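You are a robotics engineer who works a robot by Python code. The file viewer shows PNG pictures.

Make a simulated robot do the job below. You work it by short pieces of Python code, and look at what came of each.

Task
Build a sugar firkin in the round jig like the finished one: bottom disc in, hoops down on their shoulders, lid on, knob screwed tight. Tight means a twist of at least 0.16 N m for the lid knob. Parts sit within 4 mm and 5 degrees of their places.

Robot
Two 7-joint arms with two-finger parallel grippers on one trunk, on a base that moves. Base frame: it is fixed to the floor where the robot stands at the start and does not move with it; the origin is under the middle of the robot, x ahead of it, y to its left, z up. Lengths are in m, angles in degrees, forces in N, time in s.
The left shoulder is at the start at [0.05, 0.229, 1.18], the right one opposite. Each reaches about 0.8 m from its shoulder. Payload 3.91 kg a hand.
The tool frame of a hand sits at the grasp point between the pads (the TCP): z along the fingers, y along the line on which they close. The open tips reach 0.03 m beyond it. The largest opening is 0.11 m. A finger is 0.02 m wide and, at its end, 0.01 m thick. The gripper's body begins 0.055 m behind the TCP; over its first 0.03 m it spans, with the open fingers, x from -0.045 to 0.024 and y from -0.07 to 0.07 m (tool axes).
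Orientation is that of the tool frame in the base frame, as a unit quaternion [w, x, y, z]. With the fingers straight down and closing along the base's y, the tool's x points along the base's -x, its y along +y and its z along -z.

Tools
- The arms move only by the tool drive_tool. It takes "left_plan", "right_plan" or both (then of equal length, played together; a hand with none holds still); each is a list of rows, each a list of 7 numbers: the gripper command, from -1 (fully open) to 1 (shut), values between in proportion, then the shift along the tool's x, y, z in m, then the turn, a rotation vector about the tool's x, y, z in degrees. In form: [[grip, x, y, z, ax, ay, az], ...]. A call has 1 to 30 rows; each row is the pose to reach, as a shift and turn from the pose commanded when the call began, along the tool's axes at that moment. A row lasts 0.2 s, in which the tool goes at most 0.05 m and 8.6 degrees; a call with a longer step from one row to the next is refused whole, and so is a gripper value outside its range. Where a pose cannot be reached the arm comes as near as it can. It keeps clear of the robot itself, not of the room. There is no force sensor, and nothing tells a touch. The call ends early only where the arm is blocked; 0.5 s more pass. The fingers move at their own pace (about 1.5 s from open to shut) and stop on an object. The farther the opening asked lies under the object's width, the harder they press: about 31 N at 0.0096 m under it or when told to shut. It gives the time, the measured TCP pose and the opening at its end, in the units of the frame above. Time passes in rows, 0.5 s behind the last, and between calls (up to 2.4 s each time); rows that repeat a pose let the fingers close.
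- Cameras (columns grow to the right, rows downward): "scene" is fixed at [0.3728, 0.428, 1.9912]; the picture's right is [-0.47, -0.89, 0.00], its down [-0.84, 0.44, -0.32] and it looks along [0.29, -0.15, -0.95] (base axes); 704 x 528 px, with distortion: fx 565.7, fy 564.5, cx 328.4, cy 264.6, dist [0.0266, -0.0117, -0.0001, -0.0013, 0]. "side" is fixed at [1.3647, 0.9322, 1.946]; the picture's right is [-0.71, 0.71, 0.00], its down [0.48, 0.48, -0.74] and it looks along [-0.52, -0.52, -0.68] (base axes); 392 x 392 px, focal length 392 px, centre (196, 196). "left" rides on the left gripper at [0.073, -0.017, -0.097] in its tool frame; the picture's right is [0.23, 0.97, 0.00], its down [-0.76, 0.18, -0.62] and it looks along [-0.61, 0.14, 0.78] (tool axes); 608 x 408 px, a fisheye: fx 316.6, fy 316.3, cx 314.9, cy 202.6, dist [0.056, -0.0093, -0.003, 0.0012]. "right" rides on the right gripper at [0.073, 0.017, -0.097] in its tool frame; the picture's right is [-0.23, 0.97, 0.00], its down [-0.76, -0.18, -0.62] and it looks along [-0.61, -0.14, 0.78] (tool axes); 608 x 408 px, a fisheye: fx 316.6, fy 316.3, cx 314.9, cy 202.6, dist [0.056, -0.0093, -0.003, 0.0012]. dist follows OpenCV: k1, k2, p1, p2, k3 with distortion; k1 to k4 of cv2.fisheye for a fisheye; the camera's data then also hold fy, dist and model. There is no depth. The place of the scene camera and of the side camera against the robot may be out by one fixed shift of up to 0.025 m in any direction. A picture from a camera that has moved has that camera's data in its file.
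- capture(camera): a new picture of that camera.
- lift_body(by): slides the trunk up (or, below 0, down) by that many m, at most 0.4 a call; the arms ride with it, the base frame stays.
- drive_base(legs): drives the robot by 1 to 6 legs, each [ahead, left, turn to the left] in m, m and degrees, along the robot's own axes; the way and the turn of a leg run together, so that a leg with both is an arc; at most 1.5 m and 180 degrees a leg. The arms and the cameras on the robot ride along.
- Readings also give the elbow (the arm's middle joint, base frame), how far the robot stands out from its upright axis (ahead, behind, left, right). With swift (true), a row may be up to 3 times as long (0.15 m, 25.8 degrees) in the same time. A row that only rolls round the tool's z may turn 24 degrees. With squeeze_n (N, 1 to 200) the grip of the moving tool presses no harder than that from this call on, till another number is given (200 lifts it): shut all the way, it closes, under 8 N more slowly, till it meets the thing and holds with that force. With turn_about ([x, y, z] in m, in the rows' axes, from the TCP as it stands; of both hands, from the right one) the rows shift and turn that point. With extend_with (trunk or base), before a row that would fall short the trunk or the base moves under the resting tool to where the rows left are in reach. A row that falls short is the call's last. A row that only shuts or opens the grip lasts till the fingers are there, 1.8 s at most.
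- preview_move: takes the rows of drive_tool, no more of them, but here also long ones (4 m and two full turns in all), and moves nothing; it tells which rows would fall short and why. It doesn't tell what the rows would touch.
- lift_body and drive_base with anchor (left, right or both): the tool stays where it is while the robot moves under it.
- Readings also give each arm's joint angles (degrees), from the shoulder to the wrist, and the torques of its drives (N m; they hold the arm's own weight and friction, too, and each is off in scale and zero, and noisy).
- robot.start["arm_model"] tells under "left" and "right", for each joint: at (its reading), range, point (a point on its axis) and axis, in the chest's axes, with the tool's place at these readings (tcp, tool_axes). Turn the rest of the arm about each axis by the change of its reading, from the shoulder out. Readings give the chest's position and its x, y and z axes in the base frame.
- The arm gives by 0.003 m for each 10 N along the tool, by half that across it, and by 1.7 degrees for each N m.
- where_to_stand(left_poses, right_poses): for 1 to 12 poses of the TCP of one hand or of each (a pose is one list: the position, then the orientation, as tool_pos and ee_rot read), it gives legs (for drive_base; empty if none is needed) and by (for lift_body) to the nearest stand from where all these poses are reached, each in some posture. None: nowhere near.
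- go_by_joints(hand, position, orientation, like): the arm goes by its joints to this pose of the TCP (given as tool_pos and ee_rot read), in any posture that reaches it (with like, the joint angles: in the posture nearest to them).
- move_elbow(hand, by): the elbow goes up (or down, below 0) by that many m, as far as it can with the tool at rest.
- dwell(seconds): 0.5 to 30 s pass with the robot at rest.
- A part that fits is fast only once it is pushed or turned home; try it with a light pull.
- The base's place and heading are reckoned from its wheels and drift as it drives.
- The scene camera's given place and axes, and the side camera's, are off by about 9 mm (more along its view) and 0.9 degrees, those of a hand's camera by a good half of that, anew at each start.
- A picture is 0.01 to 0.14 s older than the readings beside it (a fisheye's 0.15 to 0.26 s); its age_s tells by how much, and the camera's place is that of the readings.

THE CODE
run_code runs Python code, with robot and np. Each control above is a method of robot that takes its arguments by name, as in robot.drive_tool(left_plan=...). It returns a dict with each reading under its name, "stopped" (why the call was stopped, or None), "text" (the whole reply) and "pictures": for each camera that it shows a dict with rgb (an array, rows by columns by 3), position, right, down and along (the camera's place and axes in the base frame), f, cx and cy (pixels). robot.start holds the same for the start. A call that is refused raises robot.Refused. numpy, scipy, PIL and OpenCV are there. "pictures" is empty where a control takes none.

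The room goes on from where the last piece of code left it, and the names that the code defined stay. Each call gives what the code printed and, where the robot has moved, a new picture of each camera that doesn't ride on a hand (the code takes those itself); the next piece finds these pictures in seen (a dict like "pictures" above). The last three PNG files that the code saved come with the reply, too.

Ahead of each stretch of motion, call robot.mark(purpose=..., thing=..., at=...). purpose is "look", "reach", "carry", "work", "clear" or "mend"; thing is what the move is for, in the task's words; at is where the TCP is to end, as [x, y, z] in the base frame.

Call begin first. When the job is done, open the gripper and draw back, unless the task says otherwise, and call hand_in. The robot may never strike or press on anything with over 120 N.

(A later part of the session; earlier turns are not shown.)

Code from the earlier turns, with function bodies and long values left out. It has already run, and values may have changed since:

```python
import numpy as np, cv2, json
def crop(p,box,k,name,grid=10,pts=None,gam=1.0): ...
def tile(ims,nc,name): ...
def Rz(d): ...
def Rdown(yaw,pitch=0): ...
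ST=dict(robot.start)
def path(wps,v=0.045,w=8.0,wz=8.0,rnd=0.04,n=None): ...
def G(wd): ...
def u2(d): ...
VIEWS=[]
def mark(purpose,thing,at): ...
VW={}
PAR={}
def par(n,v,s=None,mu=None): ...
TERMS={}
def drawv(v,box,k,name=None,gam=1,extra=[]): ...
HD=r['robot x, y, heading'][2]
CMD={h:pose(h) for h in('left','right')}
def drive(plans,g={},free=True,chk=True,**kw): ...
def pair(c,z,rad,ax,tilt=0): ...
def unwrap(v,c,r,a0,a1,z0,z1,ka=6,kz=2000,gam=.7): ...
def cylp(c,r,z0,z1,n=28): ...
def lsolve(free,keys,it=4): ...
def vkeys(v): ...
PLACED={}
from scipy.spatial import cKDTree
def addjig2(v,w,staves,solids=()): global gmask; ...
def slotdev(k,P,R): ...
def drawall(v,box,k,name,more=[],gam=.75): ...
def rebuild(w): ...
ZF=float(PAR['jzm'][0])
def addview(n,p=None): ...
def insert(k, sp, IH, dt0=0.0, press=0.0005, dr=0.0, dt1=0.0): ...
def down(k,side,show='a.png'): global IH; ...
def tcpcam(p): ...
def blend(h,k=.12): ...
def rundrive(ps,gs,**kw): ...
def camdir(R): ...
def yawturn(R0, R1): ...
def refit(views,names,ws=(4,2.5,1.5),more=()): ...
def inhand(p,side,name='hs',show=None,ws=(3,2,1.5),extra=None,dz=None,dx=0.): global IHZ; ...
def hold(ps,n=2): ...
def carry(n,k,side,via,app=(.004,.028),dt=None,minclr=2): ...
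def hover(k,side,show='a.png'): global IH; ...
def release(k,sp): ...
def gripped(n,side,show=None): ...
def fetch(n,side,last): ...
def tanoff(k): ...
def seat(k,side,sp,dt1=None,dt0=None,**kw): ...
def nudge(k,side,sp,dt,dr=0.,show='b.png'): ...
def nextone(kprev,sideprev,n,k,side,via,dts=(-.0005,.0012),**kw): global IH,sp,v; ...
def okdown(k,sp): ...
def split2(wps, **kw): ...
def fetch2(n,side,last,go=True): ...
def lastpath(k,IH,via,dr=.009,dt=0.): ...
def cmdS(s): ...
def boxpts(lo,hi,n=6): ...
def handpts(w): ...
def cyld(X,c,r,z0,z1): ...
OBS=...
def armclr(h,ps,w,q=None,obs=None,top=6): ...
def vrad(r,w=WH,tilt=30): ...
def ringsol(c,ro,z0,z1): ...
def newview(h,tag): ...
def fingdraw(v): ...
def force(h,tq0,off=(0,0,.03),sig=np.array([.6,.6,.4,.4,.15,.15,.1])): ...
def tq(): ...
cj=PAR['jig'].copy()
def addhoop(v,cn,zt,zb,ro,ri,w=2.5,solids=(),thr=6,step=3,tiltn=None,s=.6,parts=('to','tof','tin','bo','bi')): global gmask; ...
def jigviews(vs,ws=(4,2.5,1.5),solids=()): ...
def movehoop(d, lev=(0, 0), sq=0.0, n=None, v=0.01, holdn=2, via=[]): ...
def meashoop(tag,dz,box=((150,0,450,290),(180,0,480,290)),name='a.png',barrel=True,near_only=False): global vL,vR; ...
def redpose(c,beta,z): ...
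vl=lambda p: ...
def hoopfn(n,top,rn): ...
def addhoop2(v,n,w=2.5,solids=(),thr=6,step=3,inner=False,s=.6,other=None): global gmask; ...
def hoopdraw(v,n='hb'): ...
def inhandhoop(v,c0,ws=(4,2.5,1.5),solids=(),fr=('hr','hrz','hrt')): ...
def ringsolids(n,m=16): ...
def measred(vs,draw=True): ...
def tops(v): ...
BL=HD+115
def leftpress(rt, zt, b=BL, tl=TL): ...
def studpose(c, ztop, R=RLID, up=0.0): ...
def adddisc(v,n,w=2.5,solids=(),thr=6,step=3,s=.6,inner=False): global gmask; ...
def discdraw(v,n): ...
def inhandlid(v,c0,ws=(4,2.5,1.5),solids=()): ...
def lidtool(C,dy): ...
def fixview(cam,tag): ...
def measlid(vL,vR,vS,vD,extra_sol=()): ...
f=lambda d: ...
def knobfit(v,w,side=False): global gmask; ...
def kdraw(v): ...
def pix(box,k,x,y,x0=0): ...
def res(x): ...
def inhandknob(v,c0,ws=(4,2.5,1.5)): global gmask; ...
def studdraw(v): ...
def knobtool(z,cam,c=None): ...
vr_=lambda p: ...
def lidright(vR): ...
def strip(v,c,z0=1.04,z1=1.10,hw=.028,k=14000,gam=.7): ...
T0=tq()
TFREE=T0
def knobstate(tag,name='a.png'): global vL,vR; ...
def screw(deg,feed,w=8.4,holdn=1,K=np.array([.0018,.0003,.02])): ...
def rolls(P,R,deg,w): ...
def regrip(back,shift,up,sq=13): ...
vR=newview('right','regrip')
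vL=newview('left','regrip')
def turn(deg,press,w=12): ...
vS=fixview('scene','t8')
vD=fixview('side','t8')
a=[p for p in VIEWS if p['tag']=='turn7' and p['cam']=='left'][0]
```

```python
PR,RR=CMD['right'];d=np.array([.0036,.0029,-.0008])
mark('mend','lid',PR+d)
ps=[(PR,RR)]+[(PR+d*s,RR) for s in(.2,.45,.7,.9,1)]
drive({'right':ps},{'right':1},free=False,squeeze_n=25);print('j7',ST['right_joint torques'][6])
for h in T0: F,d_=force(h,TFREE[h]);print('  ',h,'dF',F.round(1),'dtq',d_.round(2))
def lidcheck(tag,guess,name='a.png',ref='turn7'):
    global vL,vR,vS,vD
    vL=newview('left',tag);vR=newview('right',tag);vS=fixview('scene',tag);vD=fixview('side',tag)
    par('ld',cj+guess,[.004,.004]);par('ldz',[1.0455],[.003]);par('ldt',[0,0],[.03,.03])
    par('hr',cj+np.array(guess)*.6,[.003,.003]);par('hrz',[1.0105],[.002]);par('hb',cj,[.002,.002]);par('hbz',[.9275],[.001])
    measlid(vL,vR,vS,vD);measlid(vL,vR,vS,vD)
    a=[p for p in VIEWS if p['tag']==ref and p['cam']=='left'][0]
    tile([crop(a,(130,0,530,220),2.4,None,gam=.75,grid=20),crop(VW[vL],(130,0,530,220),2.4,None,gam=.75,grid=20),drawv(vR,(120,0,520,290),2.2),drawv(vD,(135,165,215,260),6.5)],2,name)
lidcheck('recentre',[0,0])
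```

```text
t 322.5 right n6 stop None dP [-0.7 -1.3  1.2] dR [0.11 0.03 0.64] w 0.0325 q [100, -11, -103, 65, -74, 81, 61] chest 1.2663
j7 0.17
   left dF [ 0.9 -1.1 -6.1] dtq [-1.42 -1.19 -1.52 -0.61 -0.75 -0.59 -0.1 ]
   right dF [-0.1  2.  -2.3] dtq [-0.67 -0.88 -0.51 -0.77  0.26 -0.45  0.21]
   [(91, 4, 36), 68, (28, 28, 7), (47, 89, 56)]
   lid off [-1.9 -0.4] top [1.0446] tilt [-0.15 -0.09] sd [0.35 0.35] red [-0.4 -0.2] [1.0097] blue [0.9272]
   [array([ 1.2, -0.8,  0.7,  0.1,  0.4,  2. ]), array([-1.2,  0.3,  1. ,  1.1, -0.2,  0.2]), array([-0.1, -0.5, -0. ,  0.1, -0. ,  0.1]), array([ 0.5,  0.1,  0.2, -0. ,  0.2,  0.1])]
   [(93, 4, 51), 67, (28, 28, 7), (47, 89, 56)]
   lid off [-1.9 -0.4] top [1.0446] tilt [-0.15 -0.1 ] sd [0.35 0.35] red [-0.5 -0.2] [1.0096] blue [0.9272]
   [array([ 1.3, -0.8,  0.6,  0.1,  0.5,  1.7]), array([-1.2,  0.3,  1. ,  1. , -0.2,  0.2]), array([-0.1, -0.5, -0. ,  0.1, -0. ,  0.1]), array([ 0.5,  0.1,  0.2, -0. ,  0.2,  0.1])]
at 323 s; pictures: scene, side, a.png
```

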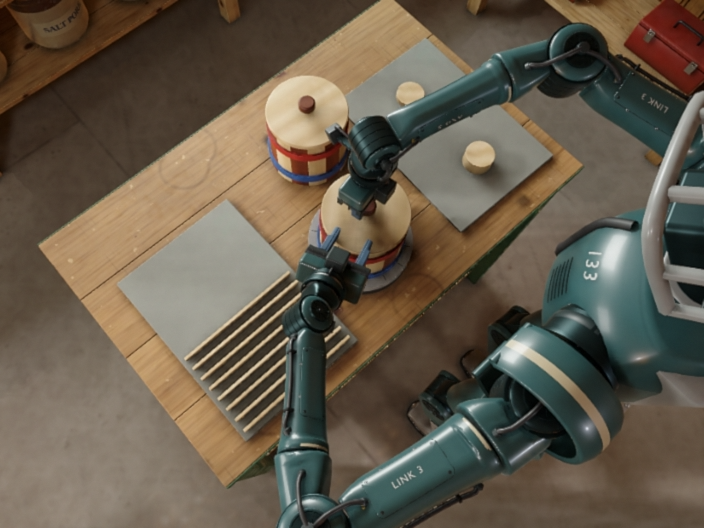

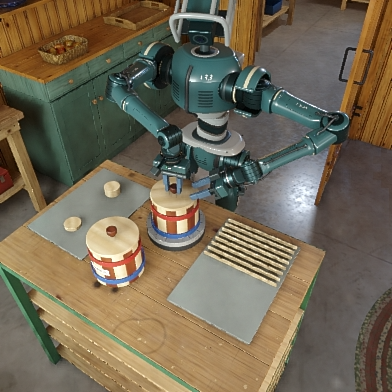

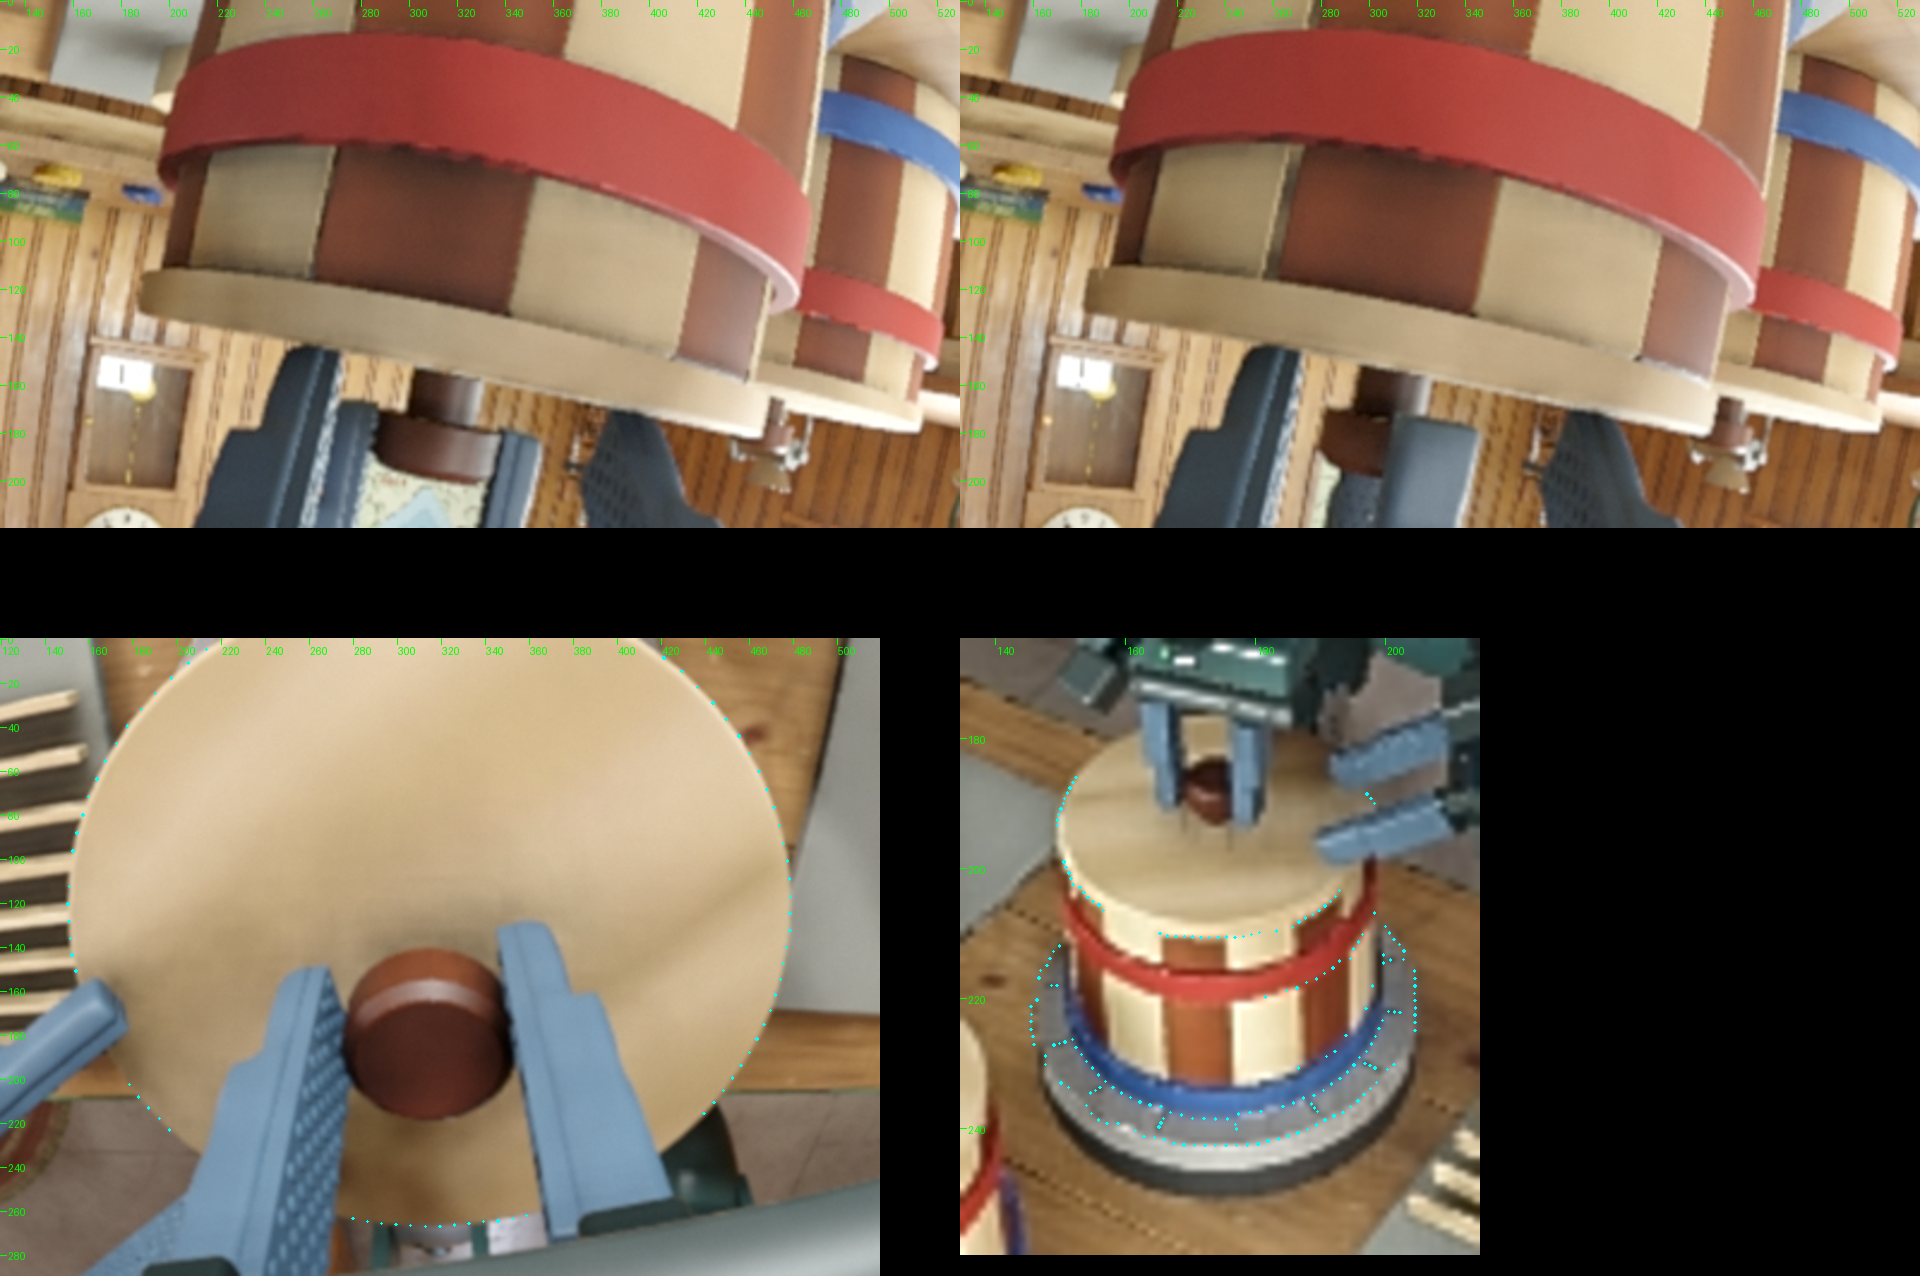

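```python
PR,RR=CMD['right'];K=np.array([-.0045,0,.02]);C=PR+RR@K
mark('work','lid knob',PR)
ps=[]
for a_ in(.6,1.2):
    R=Rz(-a_)@RR;ps.append((C-R@K+np.array([.0003,.0002,0])*a_,R))
drive({'right':ps},{'right':1},free=False);print('j7',ST['right_joint torques'][6])
for h in T0: F,d_=force(h,TFREE[h]);print('  ',h,'dF',F.round(1),'dtq',d_.round(2))
lidcheck('twist',[-.001,0],ref='recentre')
```

```text
t 323.2 right n2 stop None dP [-1.5 -1.3  1.3] dR [-0.02  0.11  0.67] w 0.0324 q [100, -11, -103, 65, -74, 81, 62] chest 1.2662
j7 0.2
   left dF [ 0.4 -0.5 -5.7] dtq [-1.35 -1.09 -1.42 -0.8  -0.72 -0.63 -0.14]
   right dF [-0.5  1.6 -0.4] dtq [-0.2  -0.68 -0.11 -1.37  0.5  -0.37  0.24]
   [(95, 4, 46), 67, (25, 28, 7), (49, 89, 75)]
   lid off [-2.2 -0.1] top [1.0452] tilt [-0.16  0.05] sd [0.36 0.35] red [-0.4  0.4] [1.0101] blue [0.927]
   [array([ 0.4, -0.1,  0.6,  1.2, -0. ,  3.6]), array([-1.4, -0. ,  1.3,  1.3, -0.2,  0.2]), array([-0.1, -0.7, -0. ,  0.1, -0. ,  0.1]), array([ 0.6,  0.1,  0.1, -0. ,  0.2,  0.1])]
   [(94, 4, 39), 67, (25, 26, 7), (49, 89, 72)]
   lid off [-2.1  0. ] top [1.0452] tilt [-0.13 -0.  ] sd [0.36 0.35] red [-0.2  0.2] [1.0102] blue [0.927]
   [array([ 0.6, -0.4,  0.9, -0. , -0.2,  3.2]), array([-1.5, -0. ,  1.2,  1.4,  0. ,  0.5]), array([-0.2, -0.7, -0.1,  0.1, -0. ,  0.1]), array([ 0.6,  0.1,  0.1, -0. ,  0.2,  0.1])]
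at 323 s; pictures: scene, side, a.png
```

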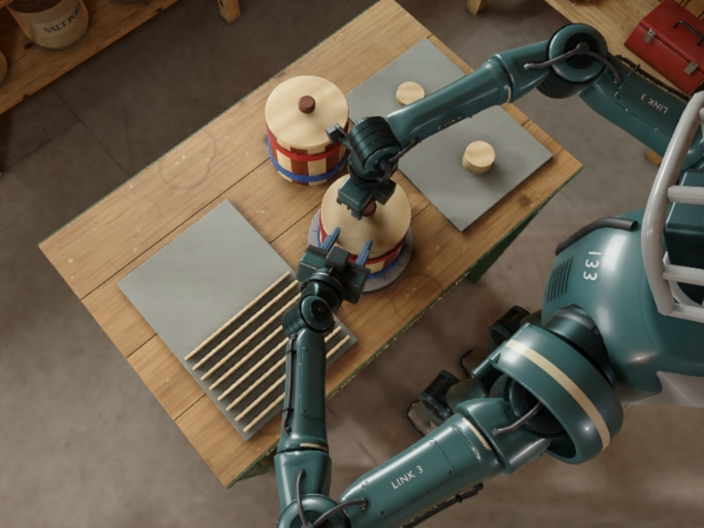

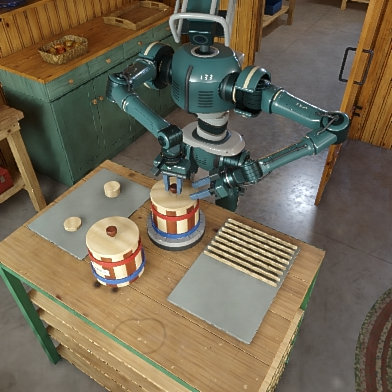

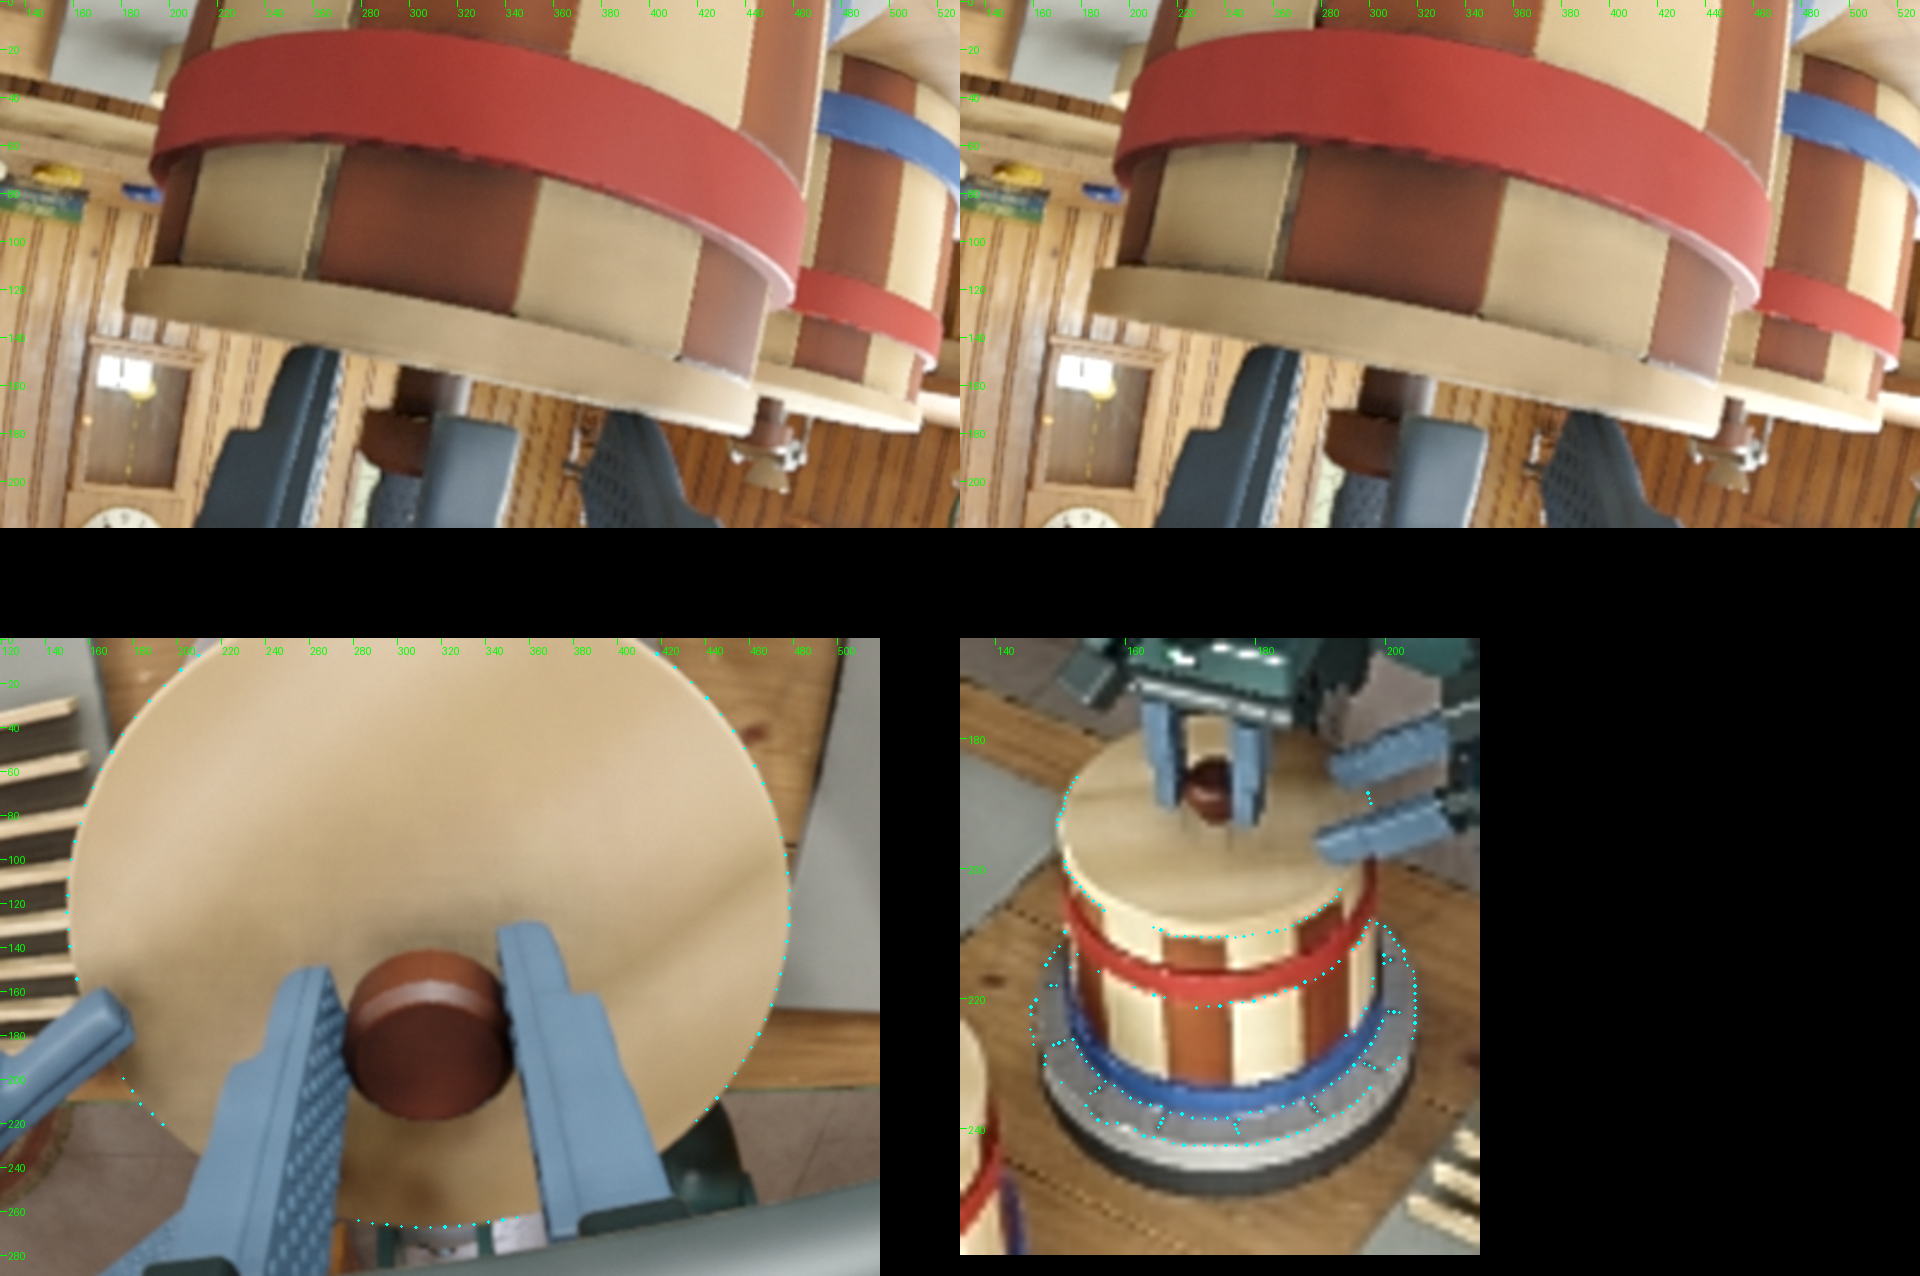

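```python
(PL,RL),(PR,RR)=CMD['left'],CMD['right']
Lend=pair(cj,1.13,.215,BL,38)[0]
wl=[CMD['left'],(PL+[0,0,.022],RL),(PL+[0,0,.045]+.05*u2(BL),Rdown(BL+180,52)),Lend]
pl_=path(wl,v=lambda p:.004 if p[2]<PL[2]+.006 else .03,w=5,wz=5,rnd=[.01,.03]);N=len(pl_)+2;pl_=hold(pl_)
d=np.array([.0012,-.0004,0])
pr_=[(PR+d*min(1,max(0,(i-2)/3)),RR) for i in range(N)]
XR=np.concatenate([PR+X@RR.T for X in handpts(.034).values()]);tr=cKDTree(XR);HL=np.concatenate(list(handpts(.05).values()))
print(N,[int(1e3*tr.query(p+HL@r.T)[0].min()) for p,r in pl_],[round(float(p[2]-PL[2]),4) for p,r in pl_])
mark('clear','lid',Lend[0])
drive({'left':pl_,'right':pr_},{'left':[G(.05)]*5+[-1]*(N-5),'right':1},free=False);print('j7',ST['right_joint torques'][6])
vL=newview('left','off');vR=newview('right','off');vS=fixview('scene','off');vD=fixview('side','off')
par('ld',cj,[.004,.004]);par('ldz',[1.0455],[.003]);par('ldt',[0,0],[.03,.03]);par('hr',cj,[.003,.003]);par('hrz',[1.0105],[.002]);par('hb',cj,[.002,.002]);par('hbz',[.9275],[.001])
jigviews([vL],solids=[cylp(cj,.091,.905,.930),cylp(cj,.087,.99,1.047)])
measlid(vL,vR,vS,vD);measlid(vL,vR,vS,vD)
tile([drawv(vL,(190,0,440,260),3.7,gam=.75),drawv(vS,(295,160,425,300),6.5)],2,'a.png')
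```

```text
11 [32, 32, 33, 44, 51, 67, 89, 105, 113, 113, 113] [0.0012, 0.0037, 0.0162, 0.0324, 0.0434, 0.0523, 0.0595, 0.0645, 0.0668, 0.0668, 0.0668]
t 325.5 left n11 stop None dP [ 2.1 -2.1  0.5] dR [-0.11  0.14  0.21] w 0.1098 q [98, 99, -94, 124, 117, -65, -44] chest 1.2662
t 325.5 right n11 stop None dP [-0.2  0.3  1.8] dR [0.31 0.18 0.2 ] w 0.0324 q [100, -11, -103, 65, -74, 81, 62] chest 1.2662
j7 -0.04
   L251 jig pts 85 v [ 0.2 -1.  -0.4  0.5  0.1  0.1]
   [(93, 83, 83), 71, (52, 60, 57), (61, 91, 94)]
   lid off [-0.5  0.8] top [1.0448] tilt [-0.32  0.31] sd [0.23 0.25] red [0.6 0.8] [1.0106] blue [0.9275]
   [array([-0.1, -0.8,  0.2,  1.7,  0.2,  1.1]), array([-0.9,  0.3,  1.3,  1.2,  0.1,  0.4]), array([-0.1, -0.2,  0.2,  0. ,  0.1, -0.1]), array([ 0.5,  0.1,  0.3, -0. ,  0.2,  0. ])]
   [(93, 83, 80), 71, (52, 62, 56), (61, 91, 97)]
   lid off [-0.5  0.8] top [1.0448] tilt [-0.31  0.31] sd [0.23 0.25] red [0.5 0.9] [1.0107] blue [0.9275]
   [array([-0.1, -0.8,  0.2,  1.7,  0.2,  1.1]), array([-0.8,  0.3,  1.3,  1.2,  0.2,  0.4]), array([-0.1, -0.2,  0.2,  0. ,  0.1, -0. ]), array([ 0.5,  0.1,  0.3, -0. ,  0.2,  0. ])]
at 326 s; pictures: scene, side, a.png
```

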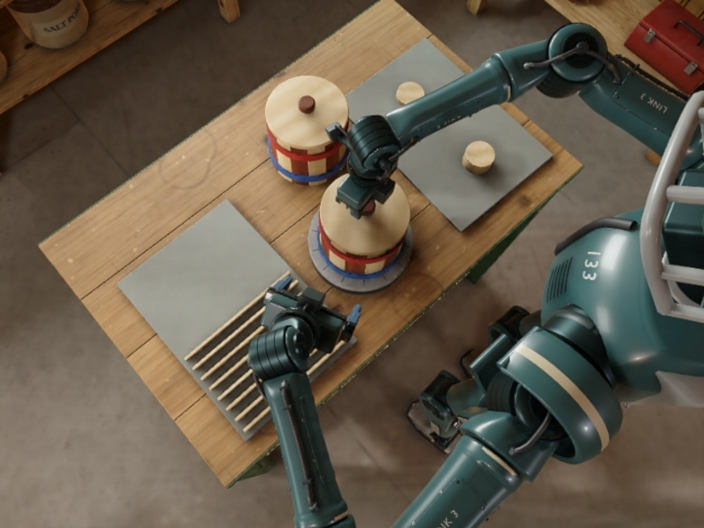

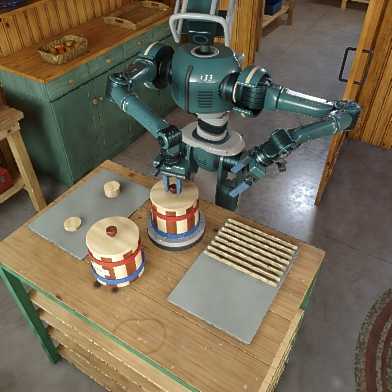

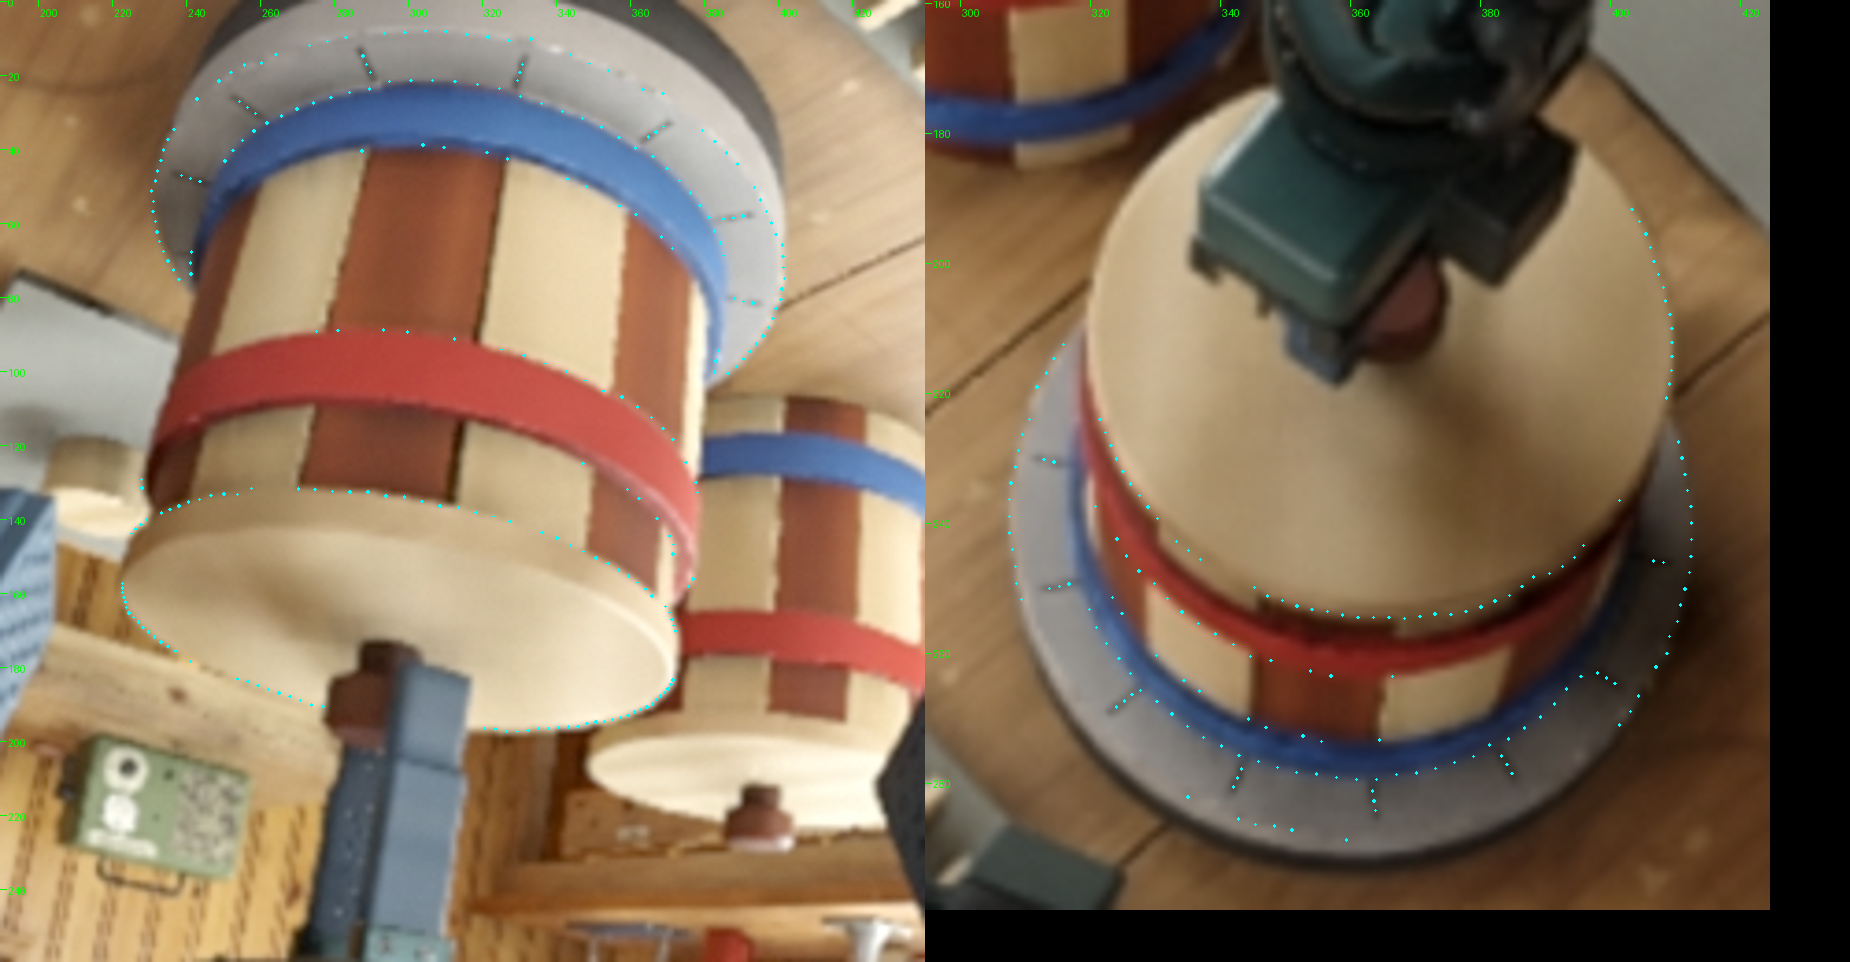

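```python
PR,RR=CMD['right'];Rend=pair(cj,1.135,.215,HD+105,35)[1]
wr=[CMD['right'],(PR+[0,0,.045],RR),Rend]
ps=path(wr,v=lambda p:.016 if p[2]<PR[2]+.025 else .035,w=8,wz=8,rnd=.018);N=len(ps)
OBS['ourknob']=(cj,.018,1.04,1.076)
armclr('right',ps[2:],.11,obs={k:OBS[k] for k in('lid','ourknob','fin','fknob')})
mark('clear','lid knob',Rend[0])
drive({'right':[CMD['right']]},{'right':G(.06)},chk=False,free=False,squeeze_n=200)
drive({'right':hold(ps)},{'right':[G(.06)]*2+[-1]*N})
vL=newview('left','final');vR=newview('right','final');vS=fixview('scene','final');vD=fixview('side','final')
tile([crop(VW[vL],(200,0,420,230),4.2,None,gam=.75),crop(VW[vR],(220,0,440,230),4.2,None,gam=.65)],2,'a.png')
```

```text
right [(('fing', 'ourknob'), 29, 2), (('fing', 'lid'), 38, 0), (('body', 'ourknob'), 95, 0), (('fing', 'fin'), 108, 10), (('cam', 'ourknob'), 121, 0), (('body', 'lid'), 123, 0)] ikerr 0.2 q [ 98.  35. -98.  84. -52.  70. 116.]
t 326.3 right n1 stop None dP [-0.9  0.4 -0.1] dR [0.31 0.18 0.2 ] w 0.06 q [100, -11, -103, 65, -74, 81, 62] chest 1.265
t 330.0 right n18 stop None dP [-0.4  0.6  0.8] dR [-0.03  0.07  0.01] w 0.11 q [98, 35, -97, 84, -52, 70, 117] chest 1.265
at 330 s; pictures: scene, side, a.png
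```

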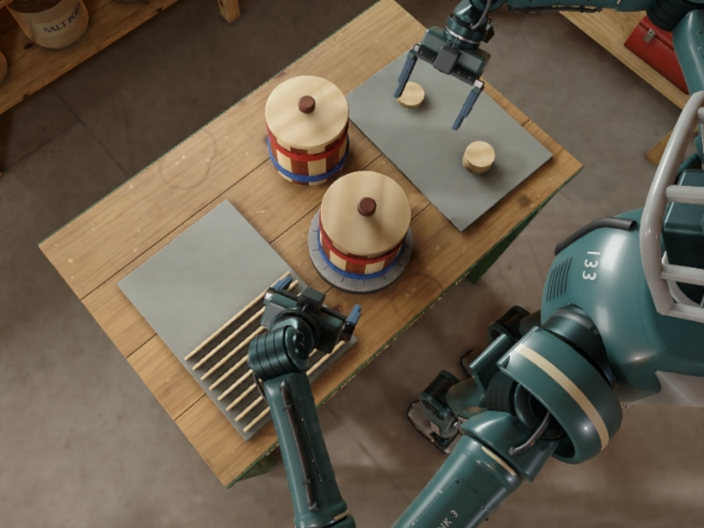

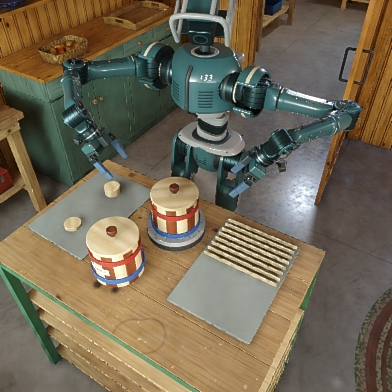

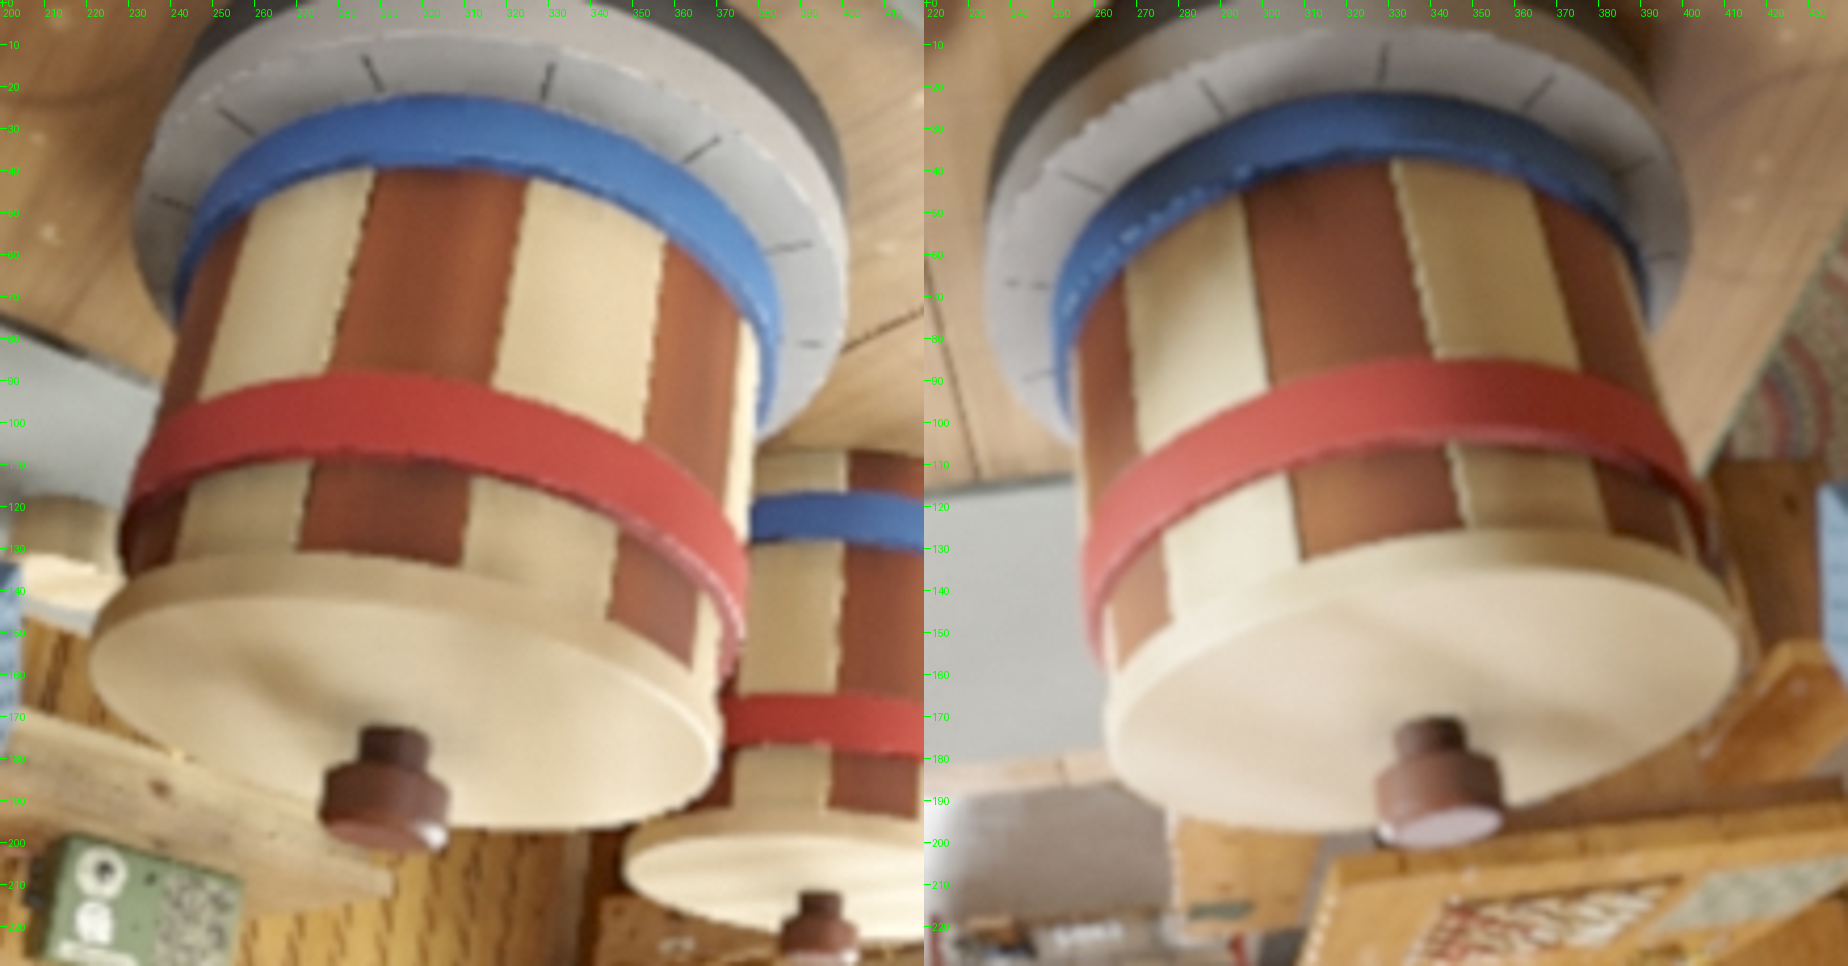

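```python
par('ld',cj,[.004,.004]);par('ldz',[1.0455],[.003]);par('ldt',[0,0],[.03,.03]);par('hr',cj,[.003,.003]);par('hrz',[1.0105],[.002]);par('hb',cj,[.002,.002]);par('hbz',[.9275],[.001])
sol0=[cylp(cj,.091,.905,.930),cylp(cj,.087,.99,1.047)];jigviews([vL,vR],solids=sol0)
kn=[cylp(cj,.019,1.045,1.077)];lsol=[cylp(cj,.084,1.03,1.047)];sol=[cylp(cj,.0795,.99,1.039),cylp(cj,.0838,.9,.992)]
par('hrt',[0,0],[.03,.03]);par('hbt',[0,0],[.03,.03]);vs=[vL,vR,vS,vD]
for w in(2.5,1.5,1.2):
    for x in vs:
        ww=w if x[0] in'LR' else w*.7
        adddisc(x,'ld',ww,kn);addjig2(x,ww,list(PLACED.values()),sol0);addhoop2(x,'hr',ww,sol+lsol,step=4);addhoop2(x,'hb',ww,sol+lsol+[cylp(cj,.087,.99,1.013)],step=4)
    lsolve(['ld','ldz','ldt','hr','hrz','hrt','hb','hbz','hbt']+['v_'+x for x in vs],sum([vkeys(x) for x in vs],[]))
for n in('ld','hr','hb'): print(n,'off',((PAR[n]-cj)*1e3).round(1),'top above groove floor',((PAR[n+'z']-ZF)*1e3).round(1),'tilt',np.degrees(PAR[n+'t']).round(2))
print('finished lid top above table',PAR['fz']-.860)
A=unwrap(vL,cj,.0835,BL-72,BL+72,.925,1.04,ka=6,kz=3500);B=unwrap(vR,cj,.0835,HD+285-72,HD+285+72,.925,1.04,ka=6,kz=3500);C_=unwrap(vS,cj,.0835,100,215,.925,1.04,ka=6,kz=3500);D_=unwrap(vD,cj,.0835,-20,120,.925,1.04,ka=6,kz=3500)
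tile([A,B,C_,D_],2,'a.png')
tile([crop(VW['scene0'],(100,20,600,450),1.9,None,grid=0),crop(VW[vS],(100,20,600,450),1.9,None,grid=0)],2,'b.png')
```

```text
L255 jig pts 85 v [ 0.1 -0.9 -0.5  0.5  0.1 -0.3]
   R256 jig pts 86 v [-1.  -0.1  1.  -0.3  0.3 -2.1]
ld off [-1.4 -0.2] top above groove floor [159.4] tilt [-0.06 -0.01]
hr off [-0.2  0.3] top above groove floor [125.] tilt [-0.3 -0.1]
hb off [-0.6  0.6] top above groove floor [40.8] tilt [-0.68  0.62]
finished lid top above table [0.1595]
at 330 s; pictures: a.png, b.png
```

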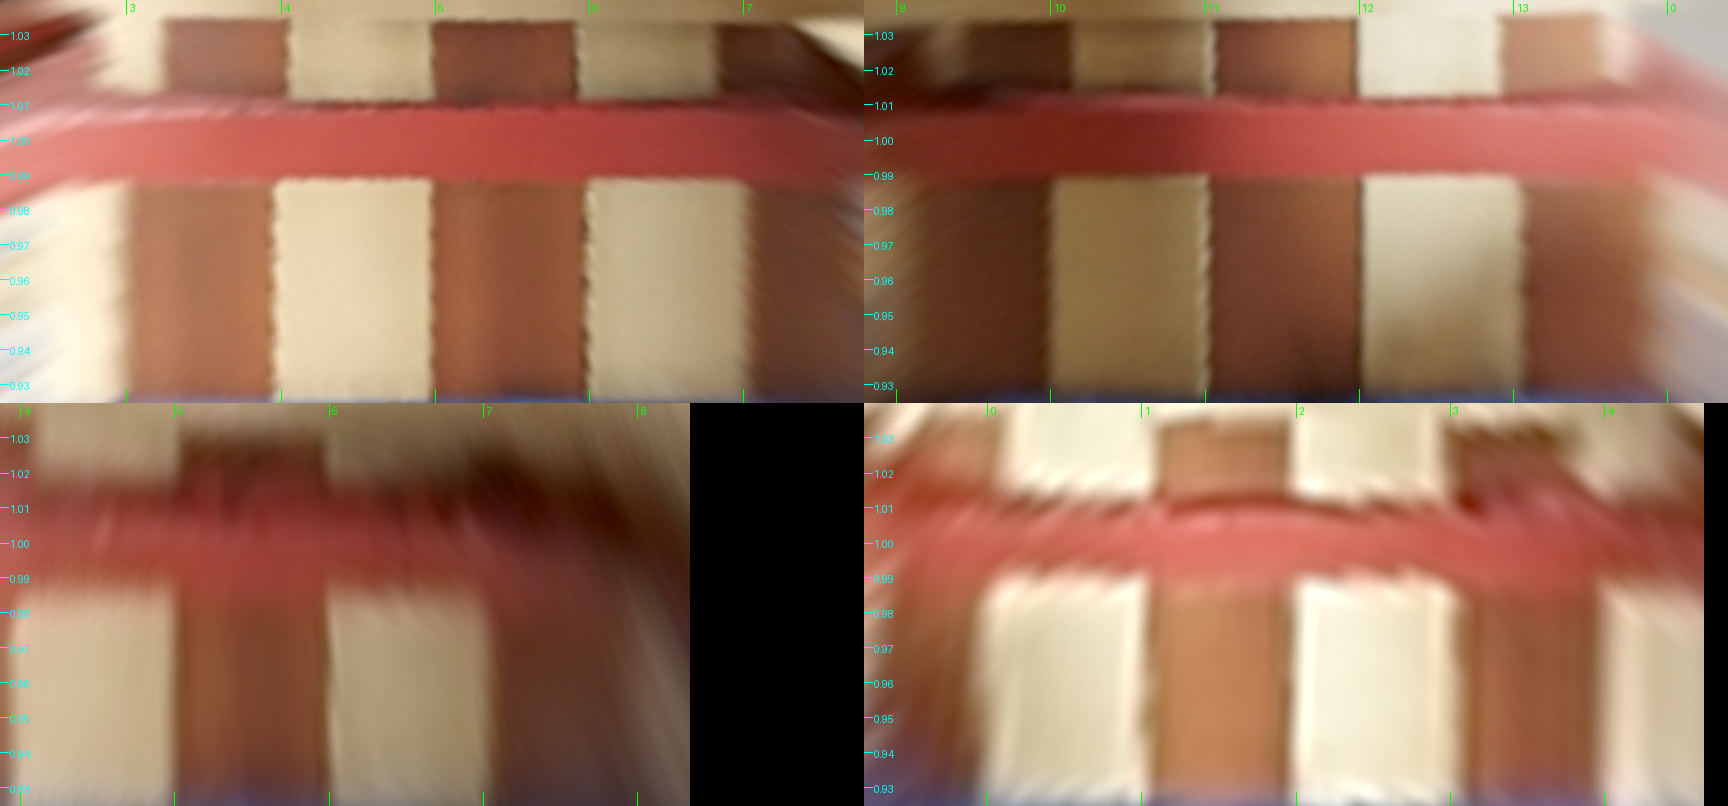

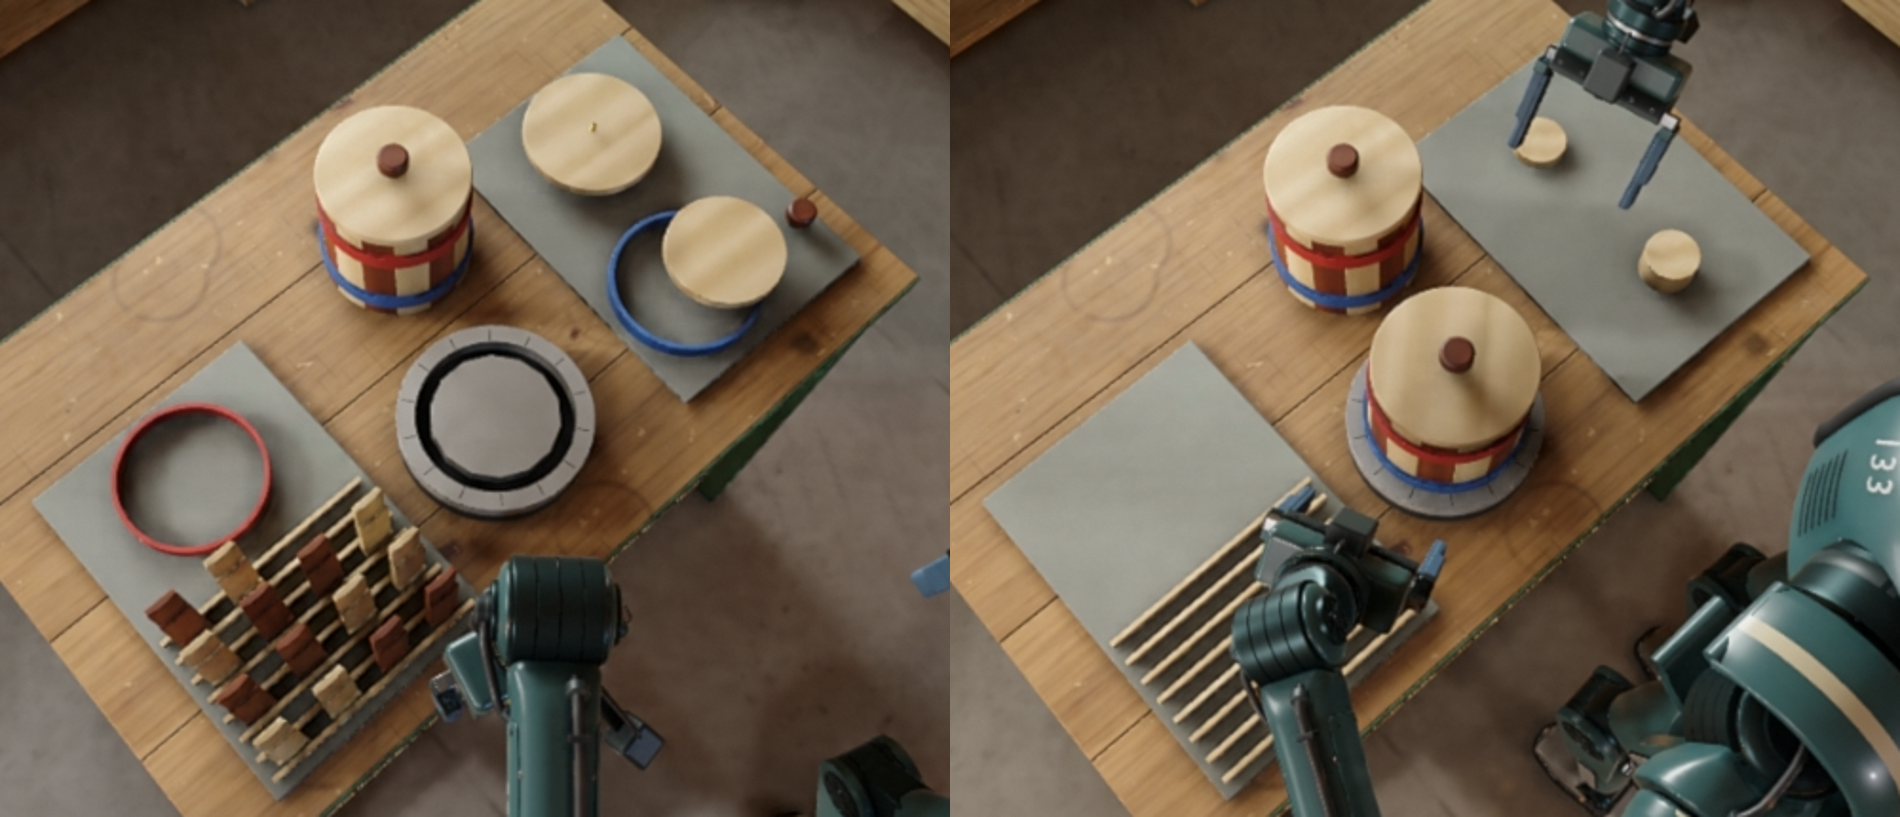

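Request:
hand_in()

```text
Handed in.
```

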